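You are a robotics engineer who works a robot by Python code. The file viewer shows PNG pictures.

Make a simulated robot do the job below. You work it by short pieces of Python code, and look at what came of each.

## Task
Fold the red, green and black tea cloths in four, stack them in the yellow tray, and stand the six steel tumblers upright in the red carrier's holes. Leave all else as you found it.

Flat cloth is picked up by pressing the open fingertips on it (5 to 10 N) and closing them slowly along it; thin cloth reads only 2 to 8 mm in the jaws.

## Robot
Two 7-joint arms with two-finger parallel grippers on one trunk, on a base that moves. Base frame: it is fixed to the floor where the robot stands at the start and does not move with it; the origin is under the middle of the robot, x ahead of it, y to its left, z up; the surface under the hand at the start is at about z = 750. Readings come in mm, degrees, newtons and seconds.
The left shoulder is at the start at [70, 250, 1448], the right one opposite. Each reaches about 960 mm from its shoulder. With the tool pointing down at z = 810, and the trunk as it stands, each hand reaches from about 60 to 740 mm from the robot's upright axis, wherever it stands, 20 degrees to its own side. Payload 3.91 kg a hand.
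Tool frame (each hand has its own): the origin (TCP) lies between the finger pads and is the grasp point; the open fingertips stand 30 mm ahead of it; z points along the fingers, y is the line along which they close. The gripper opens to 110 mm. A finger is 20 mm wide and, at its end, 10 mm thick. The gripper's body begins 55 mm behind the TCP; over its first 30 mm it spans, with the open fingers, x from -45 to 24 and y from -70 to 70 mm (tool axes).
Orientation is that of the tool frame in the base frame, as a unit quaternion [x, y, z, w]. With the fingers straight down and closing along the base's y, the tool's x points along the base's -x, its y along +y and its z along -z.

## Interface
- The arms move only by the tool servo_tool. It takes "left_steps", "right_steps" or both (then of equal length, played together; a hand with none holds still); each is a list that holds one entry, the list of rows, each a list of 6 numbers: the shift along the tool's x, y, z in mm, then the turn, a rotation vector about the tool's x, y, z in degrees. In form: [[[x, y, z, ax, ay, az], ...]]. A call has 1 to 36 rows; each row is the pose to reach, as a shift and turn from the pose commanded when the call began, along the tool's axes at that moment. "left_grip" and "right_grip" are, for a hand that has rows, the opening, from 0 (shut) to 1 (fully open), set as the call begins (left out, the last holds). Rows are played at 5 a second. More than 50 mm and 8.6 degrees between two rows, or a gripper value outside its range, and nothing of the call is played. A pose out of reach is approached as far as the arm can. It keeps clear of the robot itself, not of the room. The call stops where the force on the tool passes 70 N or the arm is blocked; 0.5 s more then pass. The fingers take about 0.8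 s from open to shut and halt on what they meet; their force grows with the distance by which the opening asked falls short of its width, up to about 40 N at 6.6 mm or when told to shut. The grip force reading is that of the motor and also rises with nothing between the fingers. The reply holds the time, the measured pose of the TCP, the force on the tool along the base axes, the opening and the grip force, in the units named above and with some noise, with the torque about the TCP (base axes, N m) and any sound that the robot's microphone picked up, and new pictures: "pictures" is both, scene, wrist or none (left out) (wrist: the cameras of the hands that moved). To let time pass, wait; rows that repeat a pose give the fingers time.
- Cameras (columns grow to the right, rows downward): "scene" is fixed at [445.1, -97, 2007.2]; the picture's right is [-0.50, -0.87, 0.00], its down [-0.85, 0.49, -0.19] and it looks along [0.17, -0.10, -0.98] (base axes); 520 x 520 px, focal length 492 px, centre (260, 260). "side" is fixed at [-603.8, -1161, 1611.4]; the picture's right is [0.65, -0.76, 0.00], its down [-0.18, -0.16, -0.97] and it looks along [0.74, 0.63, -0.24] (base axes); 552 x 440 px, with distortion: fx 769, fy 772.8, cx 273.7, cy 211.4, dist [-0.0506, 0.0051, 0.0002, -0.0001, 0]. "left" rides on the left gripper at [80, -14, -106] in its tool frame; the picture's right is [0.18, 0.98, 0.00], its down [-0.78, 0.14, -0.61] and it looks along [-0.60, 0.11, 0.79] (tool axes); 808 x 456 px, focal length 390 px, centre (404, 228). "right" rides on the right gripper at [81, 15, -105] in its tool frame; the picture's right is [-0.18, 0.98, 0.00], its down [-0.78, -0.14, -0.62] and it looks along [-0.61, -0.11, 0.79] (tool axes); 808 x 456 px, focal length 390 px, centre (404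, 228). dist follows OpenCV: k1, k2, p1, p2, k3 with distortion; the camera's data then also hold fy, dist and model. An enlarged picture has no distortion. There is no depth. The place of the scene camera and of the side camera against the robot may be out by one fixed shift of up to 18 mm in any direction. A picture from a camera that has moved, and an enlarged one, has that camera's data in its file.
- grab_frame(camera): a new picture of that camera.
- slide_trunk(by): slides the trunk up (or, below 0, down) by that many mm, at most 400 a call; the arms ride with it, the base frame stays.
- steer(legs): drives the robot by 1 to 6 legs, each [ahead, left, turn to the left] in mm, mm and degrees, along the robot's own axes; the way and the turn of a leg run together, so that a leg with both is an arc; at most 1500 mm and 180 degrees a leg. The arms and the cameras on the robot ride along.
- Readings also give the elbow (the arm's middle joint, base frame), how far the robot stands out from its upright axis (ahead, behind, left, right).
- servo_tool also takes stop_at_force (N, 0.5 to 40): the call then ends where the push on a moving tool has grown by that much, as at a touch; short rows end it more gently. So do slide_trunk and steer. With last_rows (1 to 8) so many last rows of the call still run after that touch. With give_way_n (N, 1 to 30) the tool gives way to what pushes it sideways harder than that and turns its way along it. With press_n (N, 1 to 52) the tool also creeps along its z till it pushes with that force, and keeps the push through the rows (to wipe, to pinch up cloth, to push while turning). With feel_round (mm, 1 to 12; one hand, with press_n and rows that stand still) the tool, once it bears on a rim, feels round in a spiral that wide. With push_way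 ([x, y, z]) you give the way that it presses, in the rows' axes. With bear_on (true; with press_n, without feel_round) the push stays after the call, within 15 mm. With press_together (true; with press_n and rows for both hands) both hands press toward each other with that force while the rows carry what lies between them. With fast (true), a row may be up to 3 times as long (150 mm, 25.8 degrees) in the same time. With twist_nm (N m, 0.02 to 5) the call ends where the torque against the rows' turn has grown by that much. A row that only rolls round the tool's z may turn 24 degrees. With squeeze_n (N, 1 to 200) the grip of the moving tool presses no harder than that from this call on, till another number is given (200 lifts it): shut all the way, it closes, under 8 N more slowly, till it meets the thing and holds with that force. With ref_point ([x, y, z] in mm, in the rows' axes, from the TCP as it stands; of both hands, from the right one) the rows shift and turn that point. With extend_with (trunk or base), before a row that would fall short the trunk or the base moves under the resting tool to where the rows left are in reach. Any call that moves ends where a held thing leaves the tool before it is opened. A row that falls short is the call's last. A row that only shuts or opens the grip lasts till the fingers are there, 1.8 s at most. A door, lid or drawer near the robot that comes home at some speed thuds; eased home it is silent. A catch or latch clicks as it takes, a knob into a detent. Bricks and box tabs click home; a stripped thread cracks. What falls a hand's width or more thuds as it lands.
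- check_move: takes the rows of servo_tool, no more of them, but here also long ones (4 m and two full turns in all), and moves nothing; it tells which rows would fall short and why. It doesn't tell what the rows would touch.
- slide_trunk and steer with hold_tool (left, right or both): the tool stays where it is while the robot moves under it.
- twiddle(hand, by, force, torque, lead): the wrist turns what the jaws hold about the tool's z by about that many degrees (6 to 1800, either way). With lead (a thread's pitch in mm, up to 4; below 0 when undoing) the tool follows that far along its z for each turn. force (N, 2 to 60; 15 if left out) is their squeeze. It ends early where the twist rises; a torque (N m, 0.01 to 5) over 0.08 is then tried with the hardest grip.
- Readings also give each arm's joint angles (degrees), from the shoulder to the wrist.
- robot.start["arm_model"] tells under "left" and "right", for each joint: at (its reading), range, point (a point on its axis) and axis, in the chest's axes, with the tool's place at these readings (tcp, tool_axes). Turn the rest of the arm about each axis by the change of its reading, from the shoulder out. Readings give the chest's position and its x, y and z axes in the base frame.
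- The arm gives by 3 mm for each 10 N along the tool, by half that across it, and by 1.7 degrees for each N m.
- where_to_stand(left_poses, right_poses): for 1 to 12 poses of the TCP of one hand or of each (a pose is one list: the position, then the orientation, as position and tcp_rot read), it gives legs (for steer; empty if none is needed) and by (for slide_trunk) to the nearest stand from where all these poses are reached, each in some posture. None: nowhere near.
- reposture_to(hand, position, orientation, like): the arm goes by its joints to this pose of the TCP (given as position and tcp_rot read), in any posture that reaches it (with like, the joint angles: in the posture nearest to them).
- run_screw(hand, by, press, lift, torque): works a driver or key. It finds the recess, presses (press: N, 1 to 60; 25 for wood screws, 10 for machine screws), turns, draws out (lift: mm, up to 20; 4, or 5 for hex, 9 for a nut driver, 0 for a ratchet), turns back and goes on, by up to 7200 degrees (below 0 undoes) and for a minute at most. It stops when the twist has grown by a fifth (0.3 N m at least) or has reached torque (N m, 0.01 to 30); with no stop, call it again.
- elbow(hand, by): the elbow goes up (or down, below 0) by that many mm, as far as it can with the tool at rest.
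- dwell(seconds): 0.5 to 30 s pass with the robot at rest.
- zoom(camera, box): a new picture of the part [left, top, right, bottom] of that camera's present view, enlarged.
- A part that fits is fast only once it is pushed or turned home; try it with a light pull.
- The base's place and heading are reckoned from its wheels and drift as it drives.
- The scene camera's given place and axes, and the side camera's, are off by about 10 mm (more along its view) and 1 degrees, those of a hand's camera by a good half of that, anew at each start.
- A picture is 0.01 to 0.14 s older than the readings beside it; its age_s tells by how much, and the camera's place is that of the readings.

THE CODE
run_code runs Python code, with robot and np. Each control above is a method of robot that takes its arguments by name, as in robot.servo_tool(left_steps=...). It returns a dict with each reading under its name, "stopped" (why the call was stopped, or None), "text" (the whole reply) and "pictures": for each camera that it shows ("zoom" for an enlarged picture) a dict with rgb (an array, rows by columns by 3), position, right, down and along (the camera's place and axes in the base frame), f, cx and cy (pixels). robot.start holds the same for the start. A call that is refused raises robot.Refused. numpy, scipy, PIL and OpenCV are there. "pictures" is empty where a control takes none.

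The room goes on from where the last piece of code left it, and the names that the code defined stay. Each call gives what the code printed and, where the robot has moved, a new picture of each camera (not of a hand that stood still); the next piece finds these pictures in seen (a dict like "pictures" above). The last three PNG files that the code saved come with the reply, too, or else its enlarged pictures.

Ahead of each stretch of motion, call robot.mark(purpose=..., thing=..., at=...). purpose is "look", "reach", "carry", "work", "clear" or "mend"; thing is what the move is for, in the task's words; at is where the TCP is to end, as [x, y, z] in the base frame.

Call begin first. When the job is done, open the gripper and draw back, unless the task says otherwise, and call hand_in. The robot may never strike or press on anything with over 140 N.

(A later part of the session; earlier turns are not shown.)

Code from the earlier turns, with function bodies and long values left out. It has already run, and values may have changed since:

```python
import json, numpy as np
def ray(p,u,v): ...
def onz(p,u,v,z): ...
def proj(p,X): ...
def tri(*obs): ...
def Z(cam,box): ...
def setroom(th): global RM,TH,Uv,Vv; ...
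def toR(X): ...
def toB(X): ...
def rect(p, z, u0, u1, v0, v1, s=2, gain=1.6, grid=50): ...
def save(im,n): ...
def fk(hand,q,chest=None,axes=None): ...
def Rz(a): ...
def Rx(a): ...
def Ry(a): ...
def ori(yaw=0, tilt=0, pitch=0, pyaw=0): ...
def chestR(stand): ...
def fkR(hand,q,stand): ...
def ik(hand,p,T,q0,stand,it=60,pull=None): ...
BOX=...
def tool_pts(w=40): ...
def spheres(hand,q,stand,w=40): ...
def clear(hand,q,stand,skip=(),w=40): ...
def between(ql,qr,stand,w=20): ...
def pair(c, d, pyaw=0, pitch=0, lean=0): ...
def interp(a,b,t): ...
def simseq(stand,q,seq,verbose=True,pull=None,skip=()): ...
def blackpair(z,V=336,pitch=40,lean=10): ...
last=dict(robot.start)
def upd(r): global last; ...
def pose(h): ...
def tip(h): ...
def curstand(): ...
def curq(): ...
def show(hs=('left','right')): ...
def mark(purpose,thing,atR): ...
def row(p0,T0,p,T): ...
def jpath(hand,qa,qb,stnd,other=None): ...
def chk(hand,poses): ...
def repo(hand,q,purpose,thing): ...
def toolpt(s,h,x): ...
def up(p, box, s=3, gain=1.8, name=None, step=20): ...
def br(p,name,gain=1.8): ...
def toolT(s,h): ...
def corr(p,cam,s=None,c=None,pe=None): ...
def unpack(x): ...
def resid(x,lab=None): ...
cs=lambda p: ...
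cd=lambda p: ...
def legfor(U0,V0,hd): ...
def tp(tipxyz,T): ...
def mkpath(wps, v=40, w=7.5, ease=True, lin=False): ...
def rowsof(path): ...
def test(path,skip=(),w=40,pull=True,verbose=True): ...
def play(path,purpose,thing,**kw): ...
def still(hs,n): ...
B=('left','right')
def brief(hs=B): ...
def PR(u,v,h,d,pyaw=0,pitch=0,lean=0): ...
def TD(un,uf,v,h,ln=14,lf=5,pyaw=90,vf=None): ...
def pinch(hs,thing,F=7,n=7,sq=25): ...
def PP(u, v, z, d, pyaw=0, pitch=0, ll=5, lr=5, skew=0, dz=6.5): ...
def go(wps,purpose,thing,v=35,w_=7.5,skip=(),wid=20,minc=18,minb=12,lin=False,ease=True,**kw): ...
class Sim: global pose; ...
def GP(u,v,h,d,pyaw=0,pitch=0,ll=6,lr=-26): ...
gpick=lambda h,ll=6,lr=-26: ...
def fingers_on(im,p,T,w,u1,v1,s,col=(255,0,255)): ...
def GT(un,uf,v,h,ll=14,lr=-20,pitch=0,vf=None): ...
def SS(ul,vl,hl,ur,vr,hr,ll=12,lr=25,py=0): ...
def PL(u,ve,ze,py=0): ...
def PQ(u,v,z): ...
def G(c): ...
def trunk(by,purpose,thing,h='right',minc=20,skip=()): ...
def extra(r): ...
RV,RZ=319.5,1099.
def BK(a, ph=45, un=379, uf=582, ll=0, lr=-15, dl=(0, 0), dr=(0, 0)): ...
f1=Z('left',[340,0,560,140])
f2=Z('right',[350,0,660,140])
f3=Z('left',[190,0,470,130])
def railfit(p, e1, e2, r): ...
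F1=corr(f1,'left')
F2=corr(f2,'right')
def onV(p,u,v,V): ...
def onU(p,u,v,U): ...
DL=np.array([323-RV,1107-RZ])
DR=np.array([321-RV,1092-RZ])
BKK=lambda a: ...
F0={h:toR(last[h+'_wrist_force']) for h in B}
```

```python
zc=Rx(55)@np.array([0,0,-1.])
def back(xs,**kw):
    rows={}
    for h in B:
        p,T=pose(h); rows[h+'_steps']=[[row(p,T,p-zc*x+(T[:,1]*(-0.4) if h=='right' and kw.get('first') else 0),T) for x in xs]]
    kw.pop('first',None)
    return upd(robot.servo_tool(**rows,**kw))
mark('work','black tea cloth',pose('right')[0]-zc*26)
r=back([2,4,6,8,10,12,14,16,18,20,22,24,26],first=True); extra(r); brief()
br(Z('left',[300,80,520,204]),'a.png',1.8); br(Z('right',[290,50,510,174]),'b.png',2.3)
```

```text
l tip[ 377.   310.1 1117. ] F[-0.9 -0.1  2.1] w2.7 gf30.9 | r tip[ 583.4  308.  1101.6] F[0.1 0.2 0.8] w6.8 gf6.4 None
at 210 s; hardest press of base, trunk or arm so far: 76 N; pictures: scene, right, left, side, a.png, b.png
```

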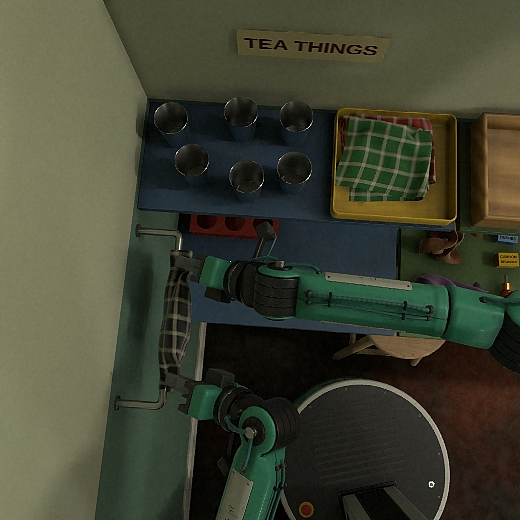

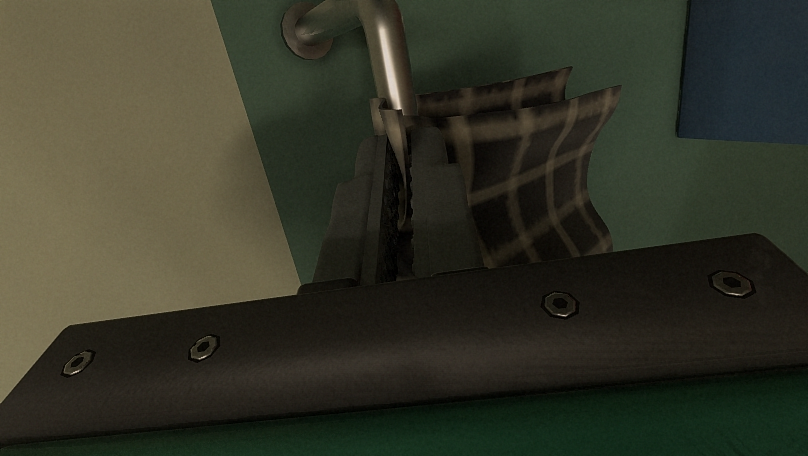

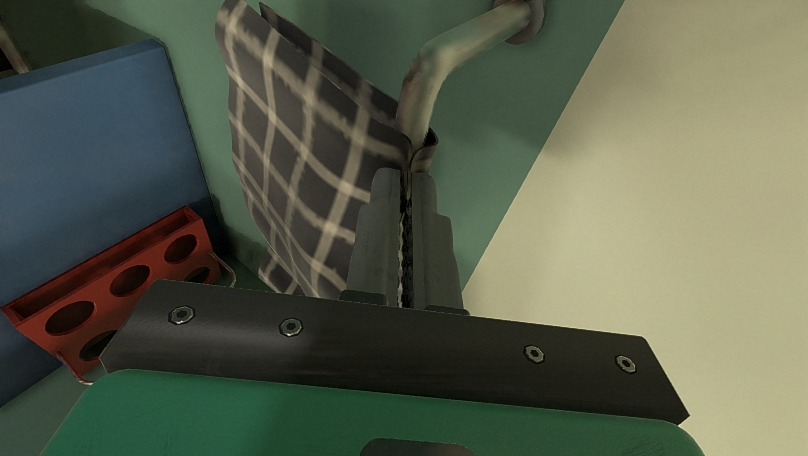

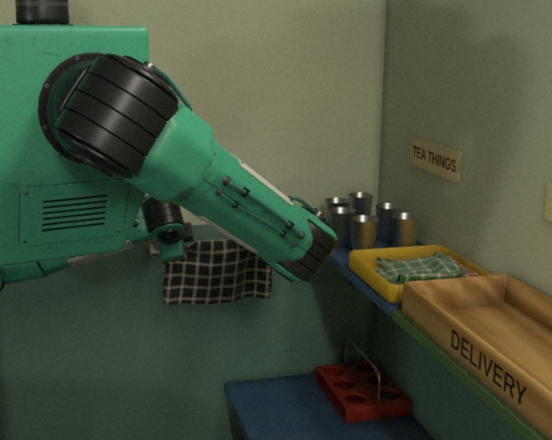

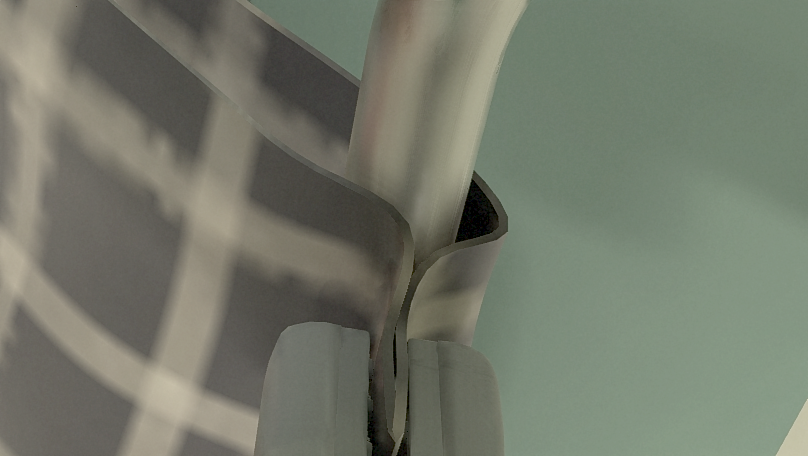

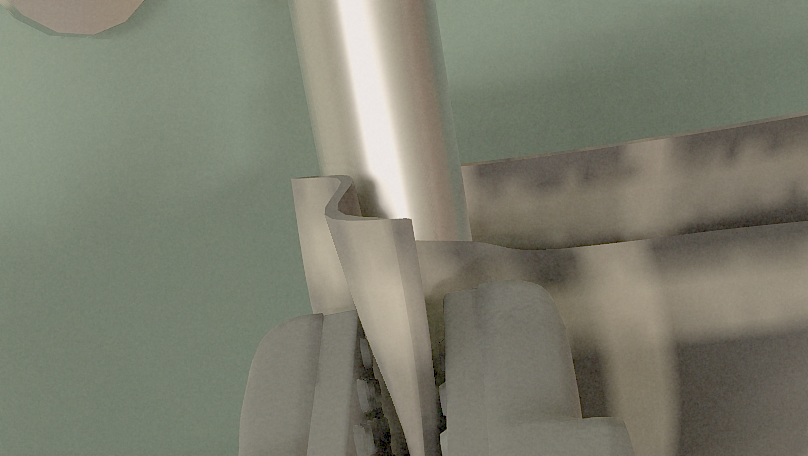

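```python
mark('carry','black tea cloth',pose('right')[0])
r=upd(robot.servo_tool(**still(B,2),left_grip=0,right_grip=0,squeeze_n=200)); brief()
db=np.linalg.norm(tip('left')-tip('right')); print(db); db=207.
WF=[PP(481,250,1112,db,90,52,13,-15,0,13),PP(486,165,1100,db,84,46,12,-14,0,11),PP(492,80,1050,db,52,35,10,-12,0,9)]
if min(last[h+'_width'] for h in B)>1.2:
    r=go(WF,'carry','black tea cloth',v=22,w_=6,wid=6,skip=('black','rail')); show()
```

```text
l tip[ 377.   310.2 1116.9] F[-0.6 -0.4  2.1] w2.7 gf39.8 | r tip[ 583.2  308.1 1101.7] F[ 0.3 -0.1  0.9] w6.8 gf6.5 None
206.7186025911113
rows 15 err 0 between (104, 'body', 'body', 11) {'left': ([-14, 26, -26, 134, -13, -87, -22], [(92, 'lwall', 'finger', 0), (270, 'shelf', 'body', 0)]), 'right': ([41, 13, -79, 101, 10, -80, -41], [(33, 'tumblers', 'cam', 4), (47, 'trayL', 'cam', 4)])} every row is in reach
t 213.9 stopped None stand [  83.5 -199.6   14.8 1498.4]
  left tip [ 409.6  143.3 1058.1] z [0.49, 0.34, -0.8] F [-0.3  0.8  0.8] w 2.7 gf 40.0 q [-19  18 -20 134 -16 -84 -31] el [ -48.  146. 1131.] [(130, 'black', 'finger'), (138, 'rail', 'cam')]
  right tip [ 573.6   16.5 1048.3] z [0.51, 0.32, -0.8] F [ 0.5  0.3 -0.3] w 6.8 gf 6.4 q [ 41  13 -79 101   9 -79 -41] el [ 482. -424. 1203.] [(85, 'shelf', 'finger'), (91, 'trayF', 'cam')]
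at 214 s; hardest press of base, trunk or arm so far: 76 N; pictures: scene, right, left, side
```

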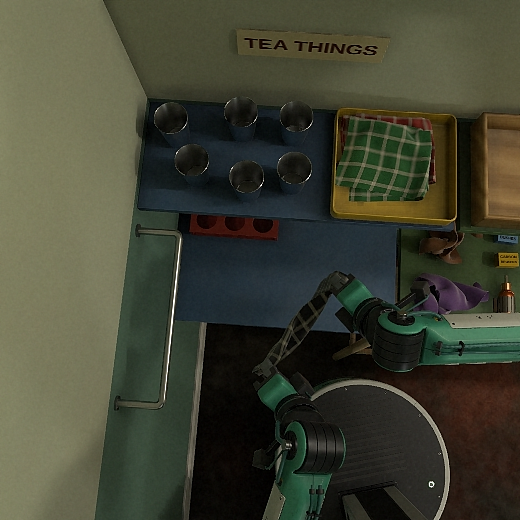

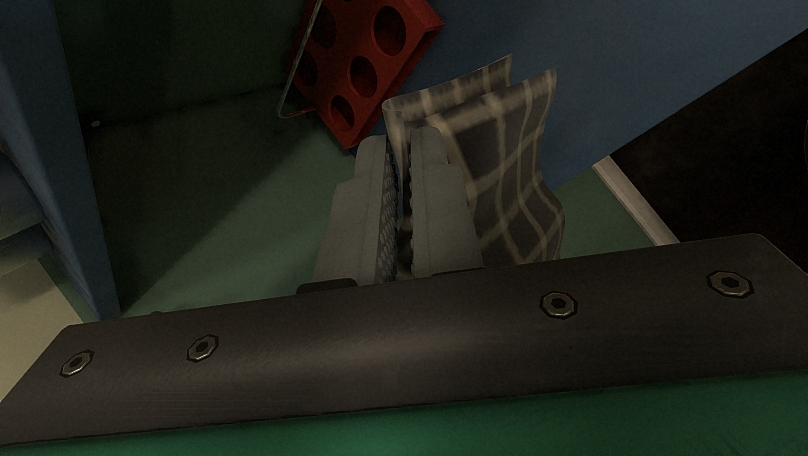

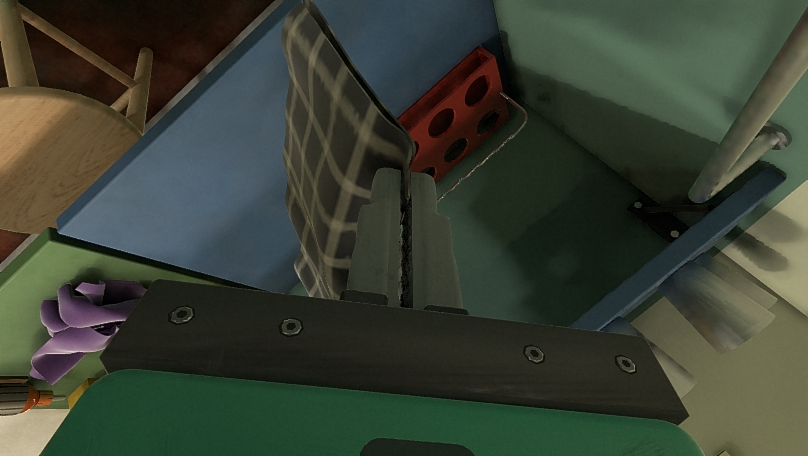

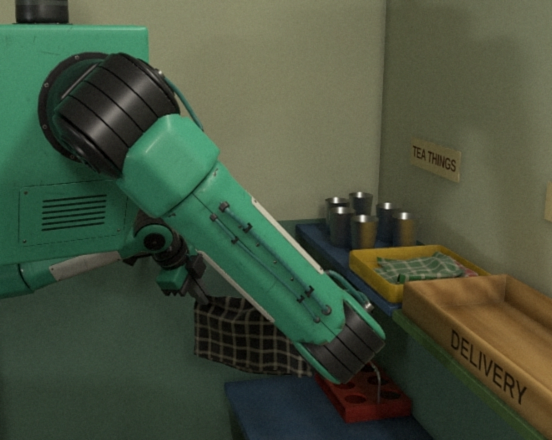

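```python
s=Sim(); s.trunk(-150)
WG=[GP(462,10,158,db,20,18,8,-9),GP(438,-25,130,db,2,8,6,-7),GP(442,-28,70,db,0,3,6,-7),GP(500,-28,30,db+1,0,0,6,-7),GP(570,-28,18,db+1,0,0,6,-7),GP(640,-28,12,db+1,0,0,6,-7)]
s.go('lay',WG)
if trunk(-150,'carry','black tea cloth'):
    r=go(WG[:2],'carry','black tea cloth',v=24,wid=6,skip=('black',)); show()
```

```text
trunk 1348 (82, 'shelf', 'cam', 'right') [array([409., 145., 910.]), array([572.,  18., 900.])]
lay rows 16 err 0 between (109, 'body', 'body', 0) lim (3, 'r', 6, 5)
     l [ 30   9 -34  66  28 -87 -79] el [ 276.  163. 1012.] [(70, 'carrier', 'body', 15), (79, 'shelf', 'fore', 15)]
     r [ 40  14 -68  71  40 -86 -23] el [ 482. -431. 1053.] [(78, 'shelfR', 'fore', 15), (81, 'shelf', 'fore', 15)]
trunk -150 (82, 'shelf', 'cam', 'right')
rows 9 err 0 between (110, 'body', 'body', 0) {'left': ([3, 26, -27, 122, 28, -100, -64], [(102, 'lwall', 'upper', 7), (119, 'rail', 'fore', 7)]), 'right': ([25, 15, -68, 113, 21, -113, -5], [(106, 'shelf', 'cam', 0), (123, 'trayF', 'cam', 0)])} every row is in reach
t 220.9 stopped None stand [  83.5 -199.6   14.8 1348.9]
  left tip [434.1  78.5 878.2] z [0.14, -0.1, -0.99] F [ 0.4  0.4 -0.4] w 2.7 gf 40.0 q [   3   27  -27  122   29 -100  -64] el [ 74. 234. 989.] [(100, 'black', 'cam'), (100, 'lwall', 'upper')]
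  right tip [ 441.6 -128.3  870.4] z [0.14, -0.12, -0.98] F [0.3 0.4 0. ] w 6.5 gf 5.4 q [  21   13  -64  113   16 -115   -9] el [ 375. -457.  985.] [(200, 'shelf', 'body'), (204, 'shelfR', 'body')]
at 221 s; hardest press of base, trunk or arm so far: 76 N; pictures: scene, right, left, side
```

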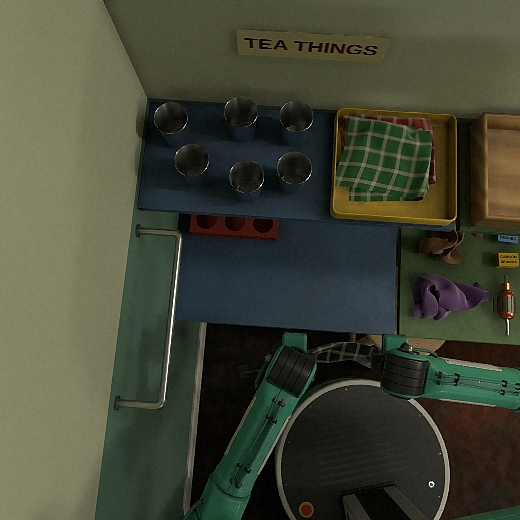

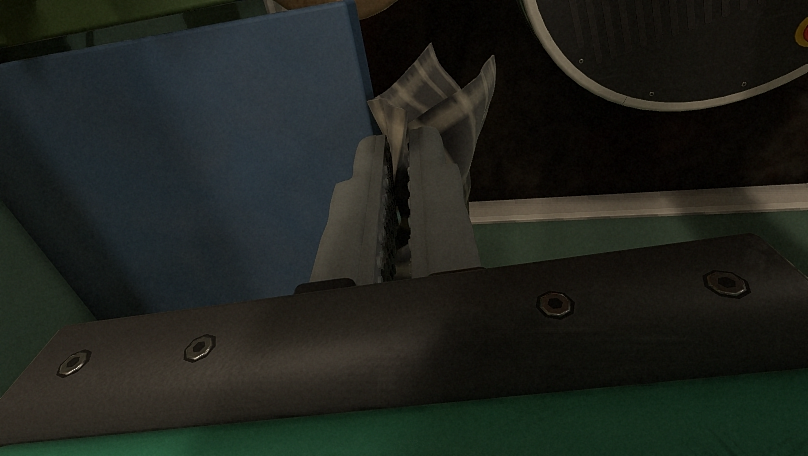

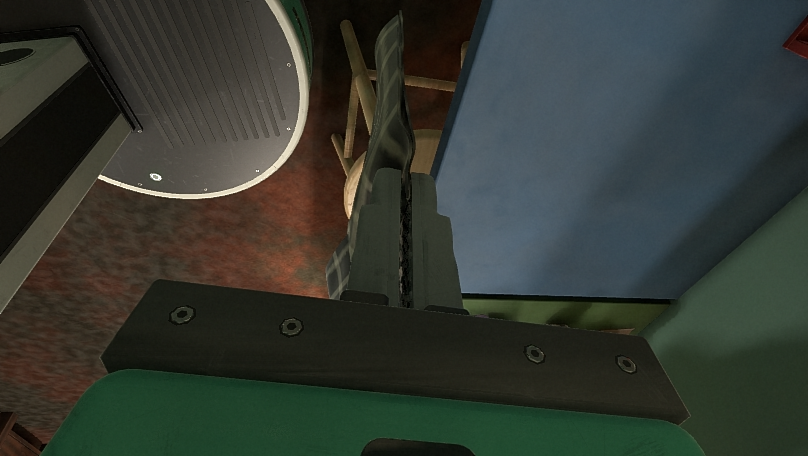

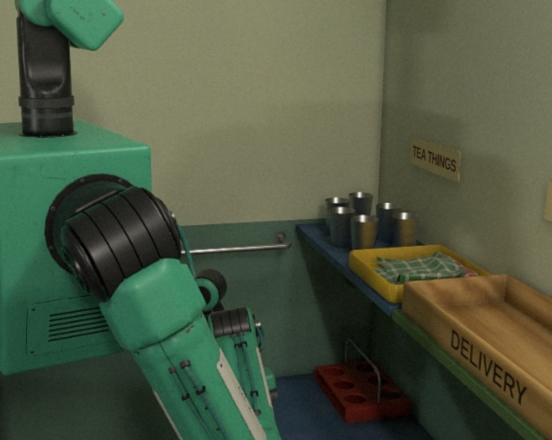

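```python
BOX.pop('black',None)
r=go(WG[2:],'work','black tea cloth',v=20,wid=6); show()
zz=cs(Z('scene',[270,235,410,345])); save(rect(zz,745,470,700,-190,130,s=2.5,grid=25,gain=2),'b.png')
```

```text
rows 15 err 0 between (113, 'body', 'body', 0) {'left': ([30, 9, -34, 66, 29, -86, -79], [(71, 'carrier', 'body', 14), (79, 'shelf', 'fore', 14)]), 'right': ([33, 10, -55, 70, 29, -91, -30], [(86, 'shelf', 'fore', 14), (87, 'shelfR', 'fore', 14)])} every row is in reach
t 225.7 stopped None stand [  85.5 -199.9   14.8 1348.2]
  left tip [640.4  76.2 760.4] z [-0.0, -0.1, -1.0] F [ 0.4  0.1 -0.3] w 2.7 gf 40.2 q [ 30   9 -34  67  29 -87 -79] el [ 273.  164. 1012.] [(63, 'carrier', 'finger'), (76, 'shelf', 'fore')]
  right tip [ 640.1 -131.8  755.2] z [0.0, -0.12, -0.99] F [0.1 0.4 0.5] w 6.5 gf 6.0 q [ 33  10 -55  72  28 -91 -30] el [ 444. -421. 1022.] [(82, 'shelf', 'fore'), (84, 'shelfR', 'fore')]
at 226 s; hardest press of base, trunk or arm so far: 76 N; pictures: scene, right, left, side, b.png
```

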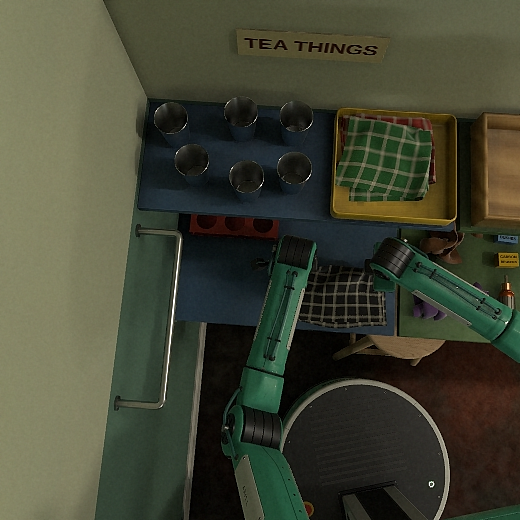

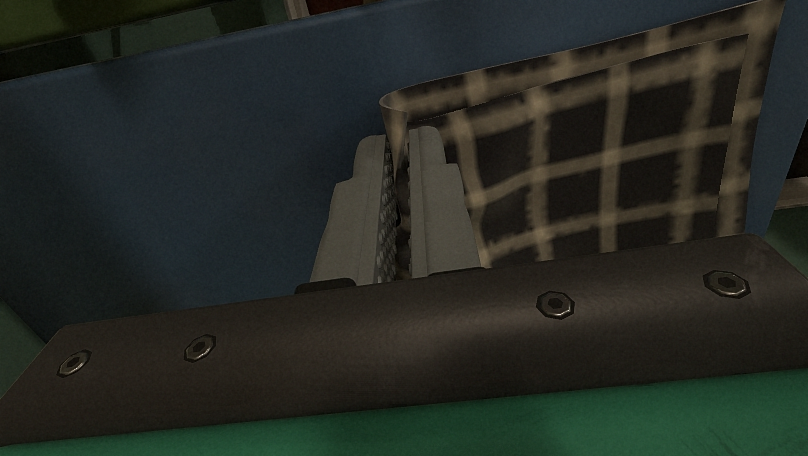

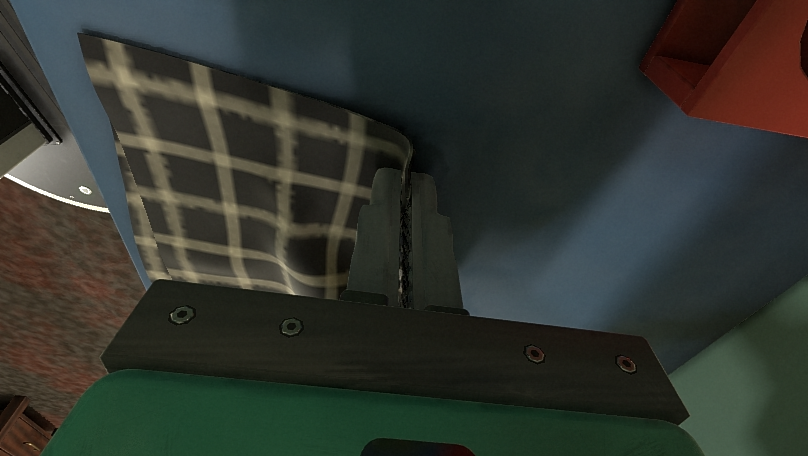

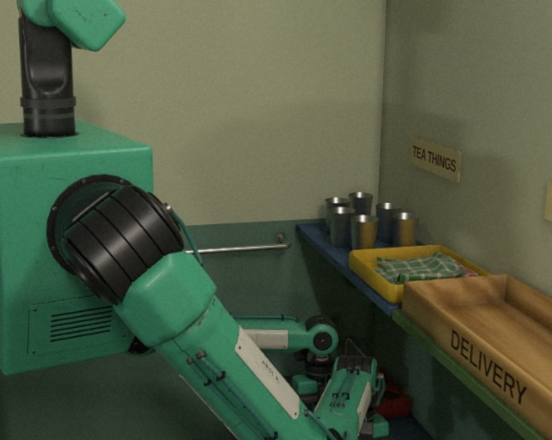

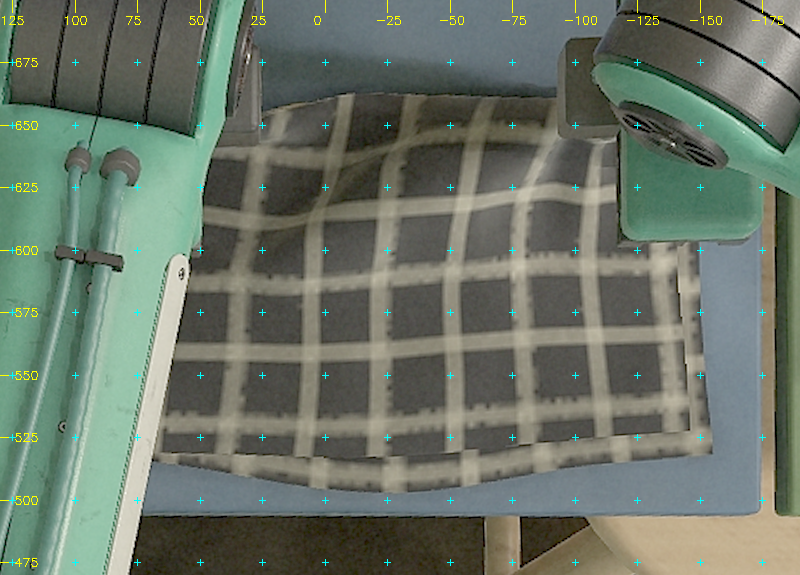

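```python
r=go([GP(646,-28,8,db+1,0,0,6,-7)],'work','black tea cloth',v=10,wid=4)
r=go([GP(648,-28,9,db+1,0,0,6,-7),GP(668,-28,14,db+1,0,0,5,-6),GP(676,-28,24,db+1,0,2,4,-5),GP(662,-28,42,db,4,3,3,-3)],'clear','black tea cloth',v=11,wid=36,left_grip=0.33,right_grip=0.33)
r=go([PR(628,-28,45,190,32,0,4),PR(600,-28,38,150,65,0,7),TD(524,650,-28,20,9,6)],'reach','black tea cloth',wid=44,left_grip=0.42,right_grip=0.42); show()
L=G('left'); Rr=G('right')
ia=rect(L,751,480,580,-180,120,s=3.3,gain=2,grid=20); ib=rect(Rr,746,610,710,-180,120,s=3.3,gain=2.6,grid=20)
fingers_on(ia,*pose('left'),46,580,120,3.3); fingers_on(ib,*pose('right'),46,710,120,3.3); save(np.vstack([ib,ia]),'a.png')
```

```text
rows 1 err 0 between (114, 'body', 'body', 0) {'left': ([30, 8, -34, 64, 29, -86, -79], [(66, 'carrier', 'body', 0), (79, 'handle', 'body', 0)]), 'right': ([33, 10, -55, 69, 29, -90, -31], [(85, 'table', 'body', 0), (87, 'shelf', 'fore', 0)])} every row is in reach
rows 8 err 0 between (114, 'body', 'body', 0) {'left': ([30, 9, -34, 71, 25, -89, -73], [(49, 'carrier', 'finger', 3), (58, 'handle', 'body', 3)]), 'right': ([35, 13, -54, 75, 30, -89, -34], [(52, 'shelf', 'fore', 7), (53, 'shelfR', 'fore', 7)])} every row is in reach
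rows 13 err 0 between (61, 'body', 'body', 12) {'left': ([1, -7, -22, 95, -7, -89, 6], [(53, 'shelf', 'fore', 0), (65, 'carrier', 'finger', 0)]), 'right': ([46, 2, -69, 53, 50, -80, -118], [(37, 'shelfR', 'fore', 5), (40, 'shelf', 'fore', 5)])} every row is in reach
t 231.6 stopped None stand [  84.8 -200.3   14.8 1349. ]
  left tip [524.1 -28.8 768.4] z [0.16, 0.0, -0.99] F [ 0.1  0.3 -0.2] w 46.6 gf 0.1 q [  0  -7 -22  95  -8 -89   6] el [120.  10. 953.] [(107, 'table', 'body'), (168, 'shelf', 'fore')]
  right tip [649.5 -28.4 761.9] z [-0.1, 0.0, -0.99] F [ 0.3  0.2 -0.2] w 46.6 gf 0.2 q [  46    2  -68   53   49  -80 -118] el [ 494. -342. 1077.] [(54, 'shelf', 'fore'), (56, 'shelfR', 'fore')]
at 232 s; hardest press of base, trunk or arm so far: 76 N; pictures: scene, right, left, side, a.png
```

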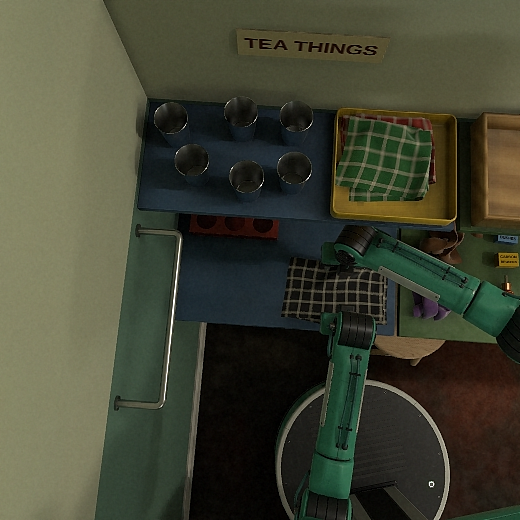

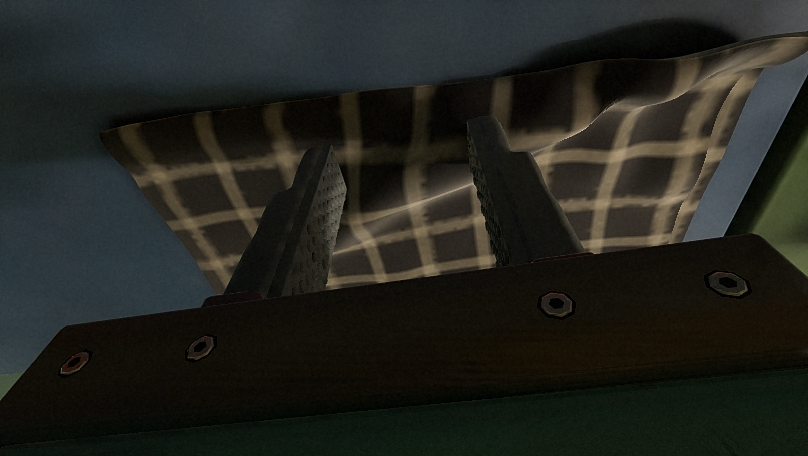

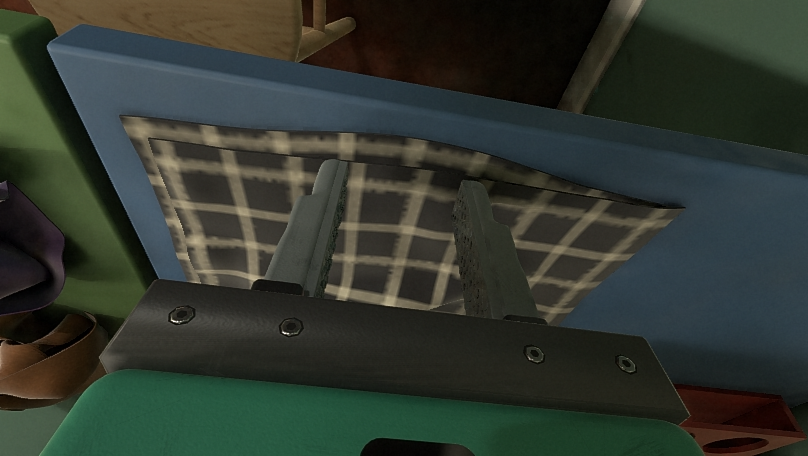

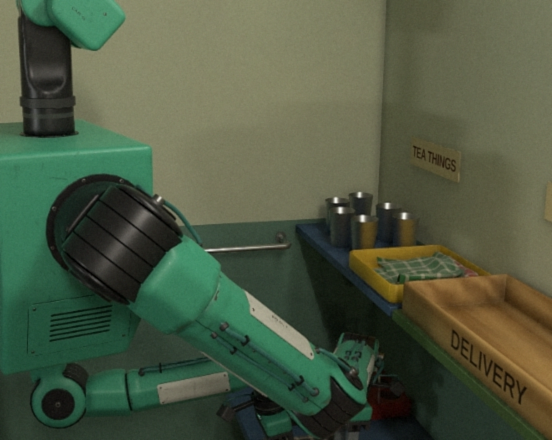

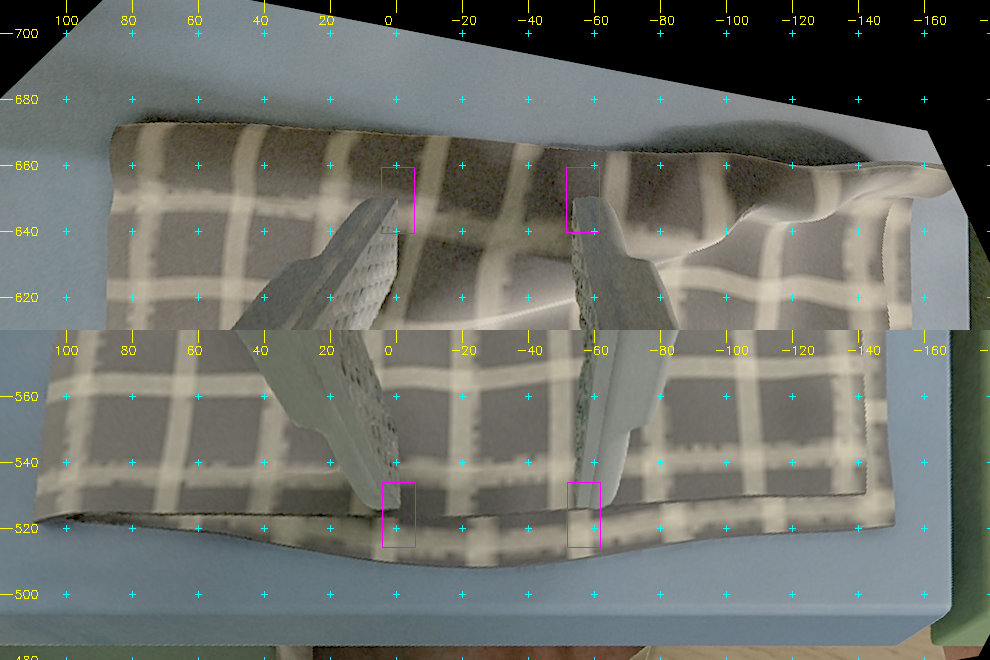

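```python
r=go([TD(528,652,-21,7,8,5,vf=-34)],'reach','black tea cloth',v=12,wid=46)
pinch(B,'black tea cloth',F=8,sq=200)
br(Z('left',[270,70,550,228]),'a.png',1.9); br(Z('right',[260,70,540,228]),'b.png',2.6); br(Z('scene',[275,235,405,345]),'c.png',1.8)
```

```text
rows 2 err 0 between (57, 'body', 'body', 1) {'left': ([2, -7, -21, 92, -6, -88, 5], [(93, 'table', 'body', 1), (169, 'shelf', 'fore', 1)]), 'right': ([45, 2, -69, 51, 48, -78, -119], [(59, 'shelf', 'fore', 0), (61, 'shelfR', 'fore', 0)])} every row is in reach
   l tip[529.1 -21.  751.1] F[-1.5  0.3  8.4] w46.6 gf0.0 | r tip[651.4 -33.2 742. ] F[0.1 0.9 7. ] w45.9 gf0.1 None
   l tip[530.  -21.4 751. ] F[-0.9 -0.4  7.4] w3.1 gf31.3 | r tip[651.4 -33.1 741.6] F[0.  0.  9.1] w2.0 gf39.8 None
at 238 s; hardest press of base, trunk or arm so far: 76 N; pictures: scene, right, left, side, a.png, b.png, c.png
```

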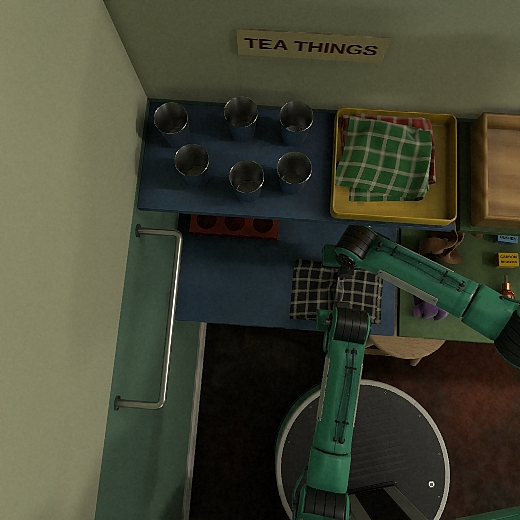

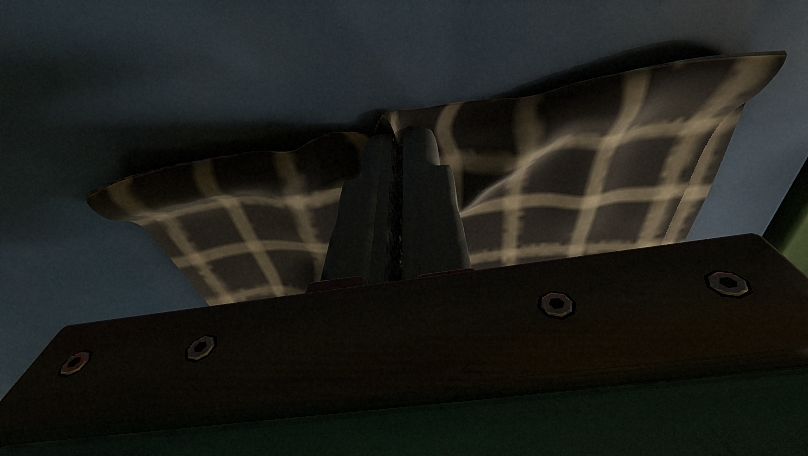

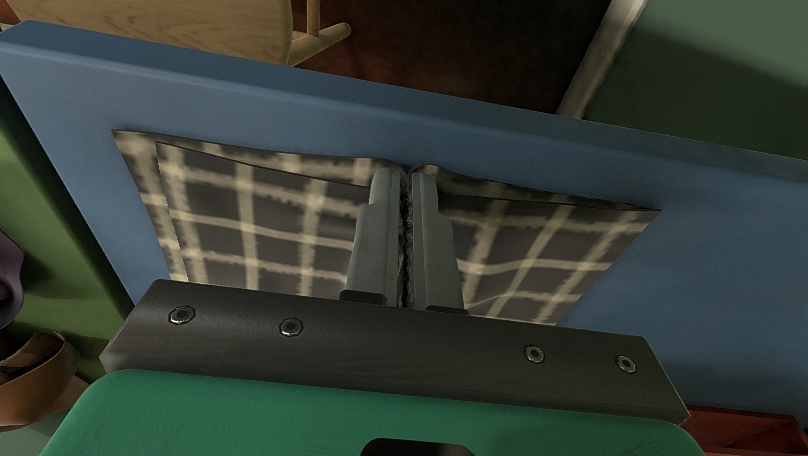

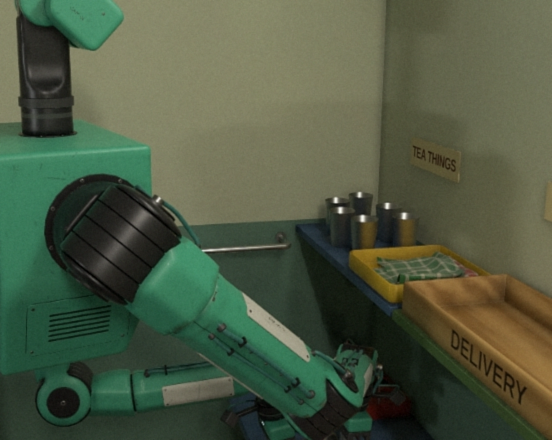

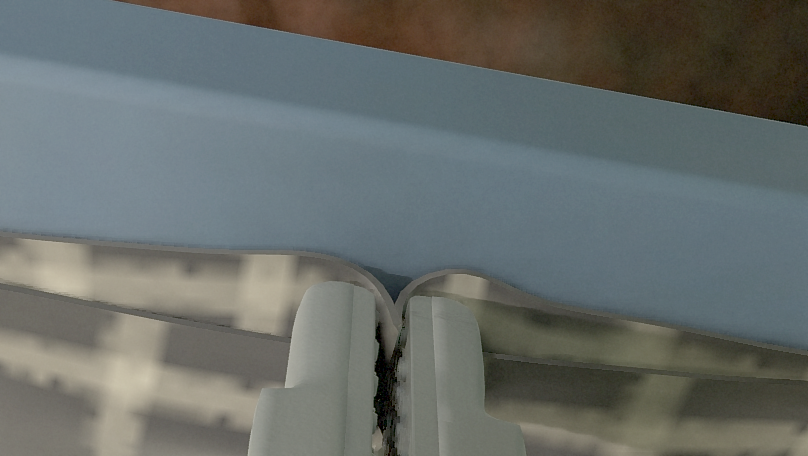

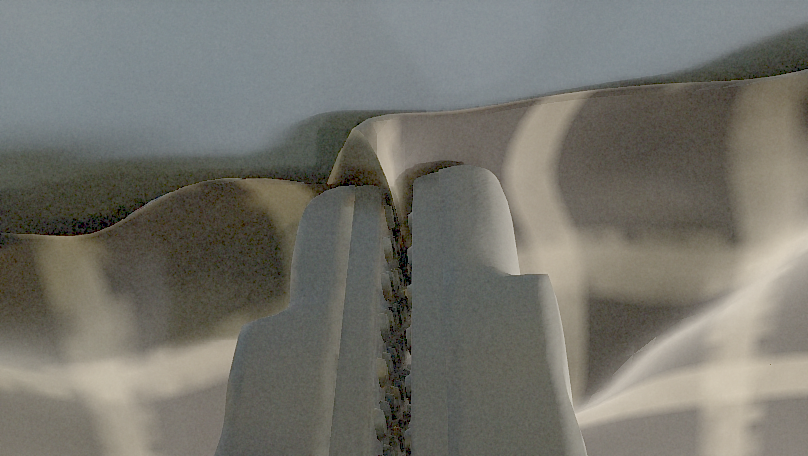

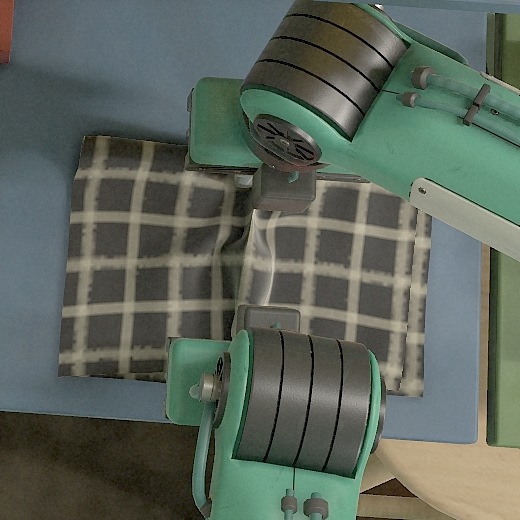

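```python
dd=float(np.linalg.norm((tip('left')-tip('right'))[:2])); print(dd)
r=go([PP(585,-27,760,dd,90,0,8,5,-5,9),PP(572,-28,795,dd,90,0,9,3,-4,8),PP(540,-31,850,dd,80,2,9,0,-2,7),PP(542,-42,900,dd,45,12,7,2,0,7),PP(572,-52,935,dd,0,26,4,4,0,6)],'work','black tea cloth',v=20,w_=7,wid=8); show()
br(Z('left',[180,0,580,320]),'a.png',2.0); br(Z('side',[260,350,380,440]),'b.png',2.0)
```

```text
122.03175140869364
rows 20 err 0 between (43, 'body', 'body', 8) {'left': ([19, 18, -39, 115, 18, -92, -60], [(88, 'shelf', 'body', 19), (103, 'trayF', 'body', 19)]), 'right': ([24, 15, -54, 114, 6, -103, -20], [(30, 'shelf', 'fore', 5), (49, 'trayF', 'fore', 5)])} every row is in reach
t 242.4 stopped None stand [  84.1 -200.    14.8 1348.1]
  left tip [571.9  10.  937.4] z [0.44, -0.08, -0.9] F [ 0.1  1.1 -0.3] w 3.1 gf 29.9 q [ 18  19 -39 116  18 -92 -60] el [185. 206. 990.] [(90, 'shelf', 'body'), (105, 'trayF', 'body')]
  right tip [ 572.3 -113.7  931.4] z [0.43, 0.07, -0.9] F [ 0.1  0.2 -0.4] w 2.0 gf 40.2 q [  24   15  -55  114    6 -103  -20] el [ 399. -467.  997.] [(91, 'shelf', 'body'), (98, 'shelfR', 'body')]
at 243 s; hardest press of base, trunk or arm so far: 76 N; pictures: scene, right, left, side, a.png, b.png
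```

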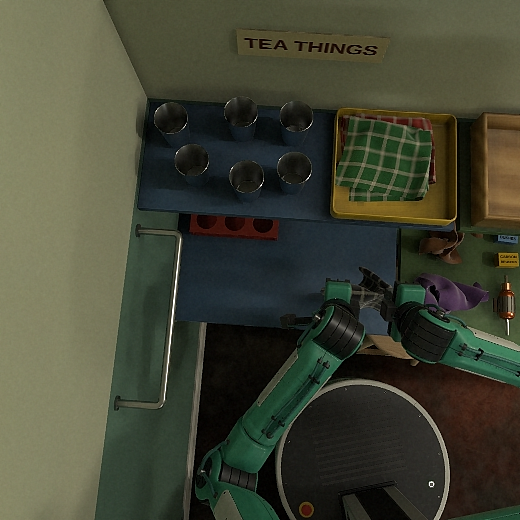

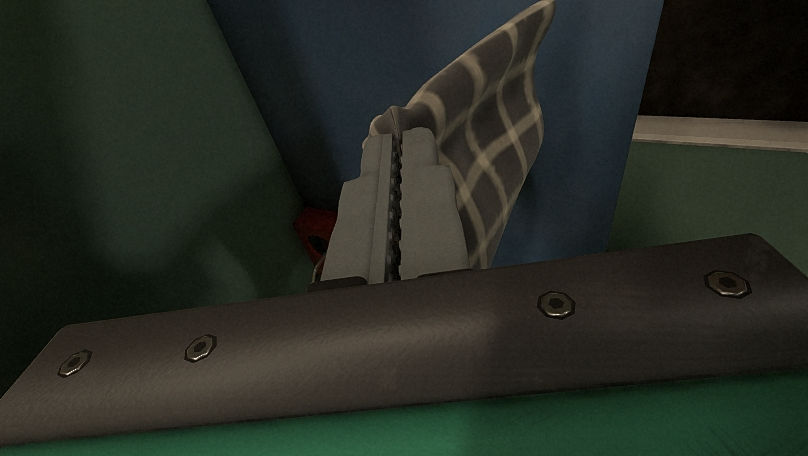

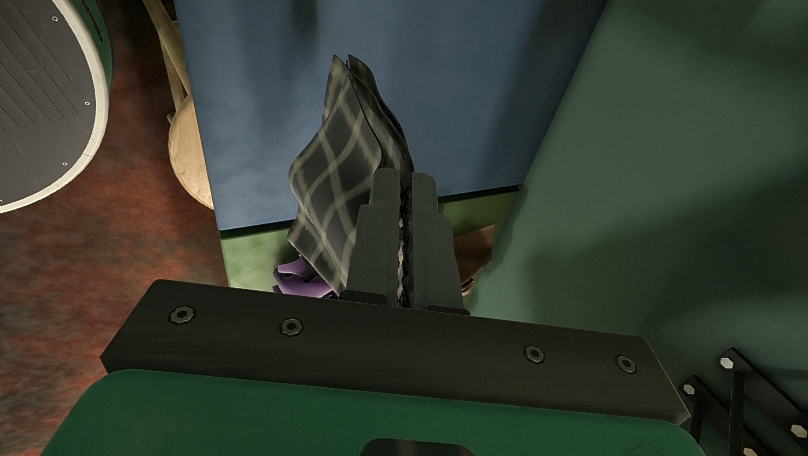

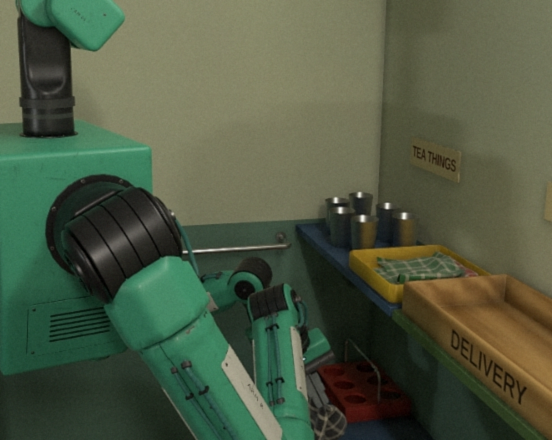

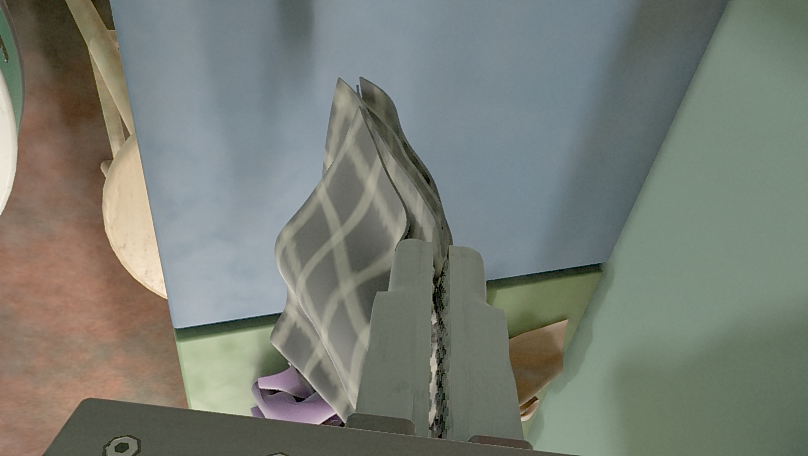

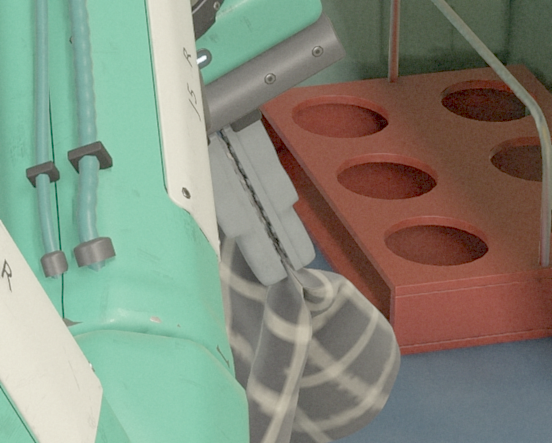

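```python
if trunk(150,'carry','black tea cloth'):
    r=go([PP(590,-50,1170,dd+1,0,30,4,4,0,6),PP(630,-50,1212,dd+2,0,30,4,4,0,7),PP(690,-50,1197,dd+3,0,27,4,4,0,8),PP(745,-50,1182,dd+3,0,22,4,4,0,8),PP(795,-50,1172,dd+3,0,18,4,4,0,8),PP(824,-50,1165,dd+3,0,17,4,4,0,8)],'carry','black tea cloth',v=19,wid=5,minc=10); show()
br(Z('side',[345,235,495,310]),'a.png',1.7)
```

```text
trunk 150 (75, 'shelf', 'body', 'right')
rows 20 err 0 between (46, 'body', 'body', 1) {'left': ([55, -1, -35, 61, 28, -91, -73], [(15, 'back', 'body', 19), (28, 'trayL', 'finger', 19)]), 'right': ([53, 13, -45, 76, 32, -95, -38], [(15, 'back', 'body', 19), (38, 'shelf', 'finger', 19)])} every row is in reach
t 250.7 stopped None stand [  87.7 -199.9   14.8 1498.4]
  left tip [ 823.6   10.4 1173.8] z [0.29, -0.07, -0.95] F [ 0.2  0.8 -0.2] w 3.1 gf 30.5 q [ 55   0 -36  63  28 -91 -72] el [ 412.  130. 1282.] [(17, 'back', 'body'), (30, 'trayL', 'finger')]
  right tip [ 823.7 -113.2 1165.5] z [0.29, 0.07, -0.95] F [-0.4  0.1  0.2] w 2.0 gf 40.2 q [ 50  10 -38  77  26 -98 -42] el [ 529. -398. 1255.] [(16, 'back', 'body'), (38, 'trayR', 'finger')]
at 251 s; hardest press of base, trunk or arm so far: 76 N; pictures: scene, right, left, side, a.png
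```

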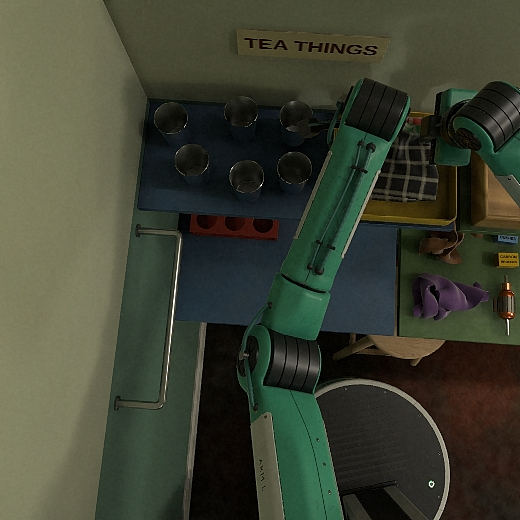

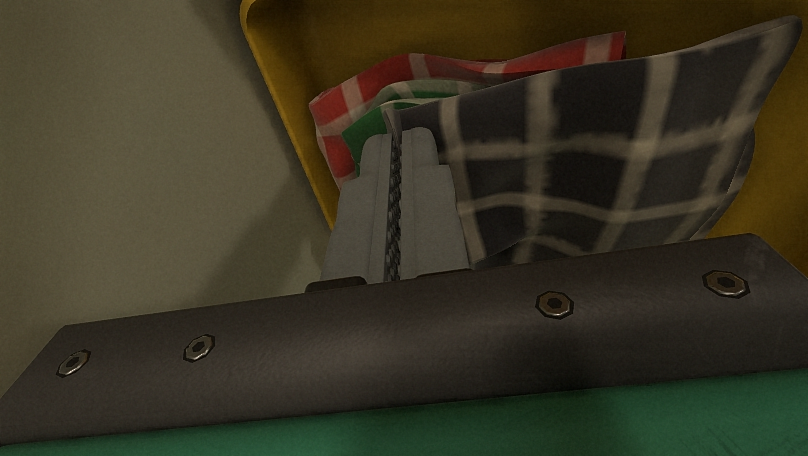

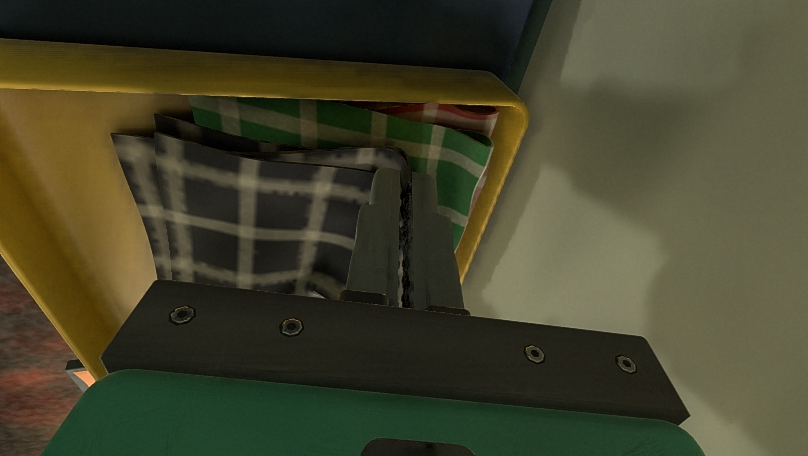

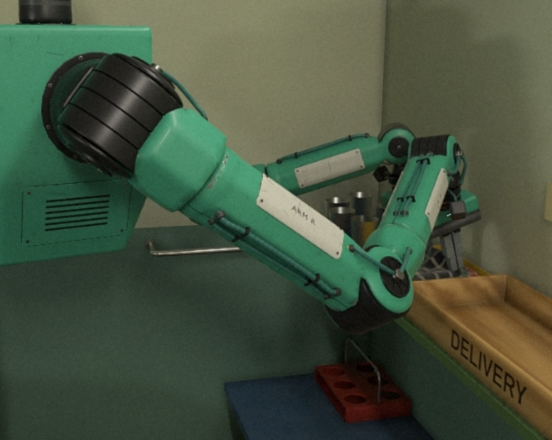

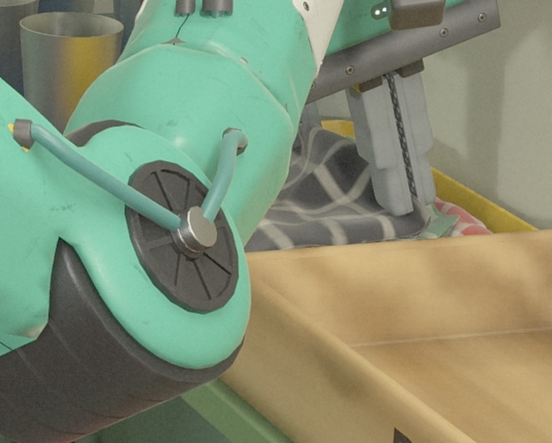

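```python
r=go([PP(830,-46,1154,dd+3,0,20,4,4,0,8)],'carry','black tea cloth',v=7,wid=5,minc=8); brief()
r=go([PP(831,-46,1156,dd+3,0,20,4,4,0,8),PP(839,-46,1162,dd+3,0,26,4,4,0,8),PP(851,-46,1169,dd+3,0,34,4,4,0,8),PP(848,-46,1190,dd+3,0,34,4,4,0,8),PP(820,-46,1218,dd+5,0,30,4,4,0,8)],'clear','black tea cloth',v=10,w_=4,wid=22,minc=5,left_grip=0.2,right_grip=0.2); show()
br(Z('side',[345,235,495,310]),'a.png',1.7); br(Z('left',[100,0,500,300]),'b.png',2.0); br(Z('right',[340,0,808,280]),'c.png',2.4)
```

```text
rows 4 err 0 between (48, 'body', 'body', 0) {'left': ([53, 0, -36, 62, 27, -87, -73], [(14, 'back', 'body', 2), (22, 'trayL', 'finger', 2)]), 'right': ([49, 10, -40, 76, 24, -94, -41], [(14, 'back', 'body', 1), (33, 'shelf', 'finger', 1)])} every row is in reach
   l tip[ 829.6   16.9 1162. ] F[0.2 0.6 0.5] w3.1 gf30.3 | r tip[ 829.3 -108.  1155.1] F[-0.5  0.5  1.6] w2.0 gf40.0 None
rows 11 err 0 between (48, 'body', 'body', 2) {'left': ([51, 4, -35, 77, 25, -88, -70], [(13, 'back', 'body', 0), (21, 'trayL', 'finger', 0)]), 'right': ([49, 12, -41, 88, 19, -97, -38], [(12, 'back', 'body', 0), (27, 'shelf', 'finger', 0)])} every row is in reach
t 255.4 stopped None stand [  87.3 -199.9   14.8 1498.4]
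  left tip [ 820.6   17.  1226. ] z [0.5, -0.07, -0.86] F [ 0.5  1.1 -0.2] w 22.1 gf 0.1 q [ 51   3 -35  78  25 -88 -70] el [ 391.  152. 1260.] [(35, 'back', 'finger'), (61, 'tumblers', 'finger')]
  right tip [ 820.1 -109.2 1217.4] z [0.5, 0.06, -0.86] F [ 0.2  0.3 -0.3] w 22.1 gf 0.1 q [ 49  12 -41  88  18 -97 -38] el [ 528. -412. 1253.] [(35, 'back', 'finger'), (66, 'trayR', 'finger')]
at 255 s; hardest press of base, trunk or arm so far: 76 N; pictures: scene, right, left, side, a.png, b.png, c.png
```

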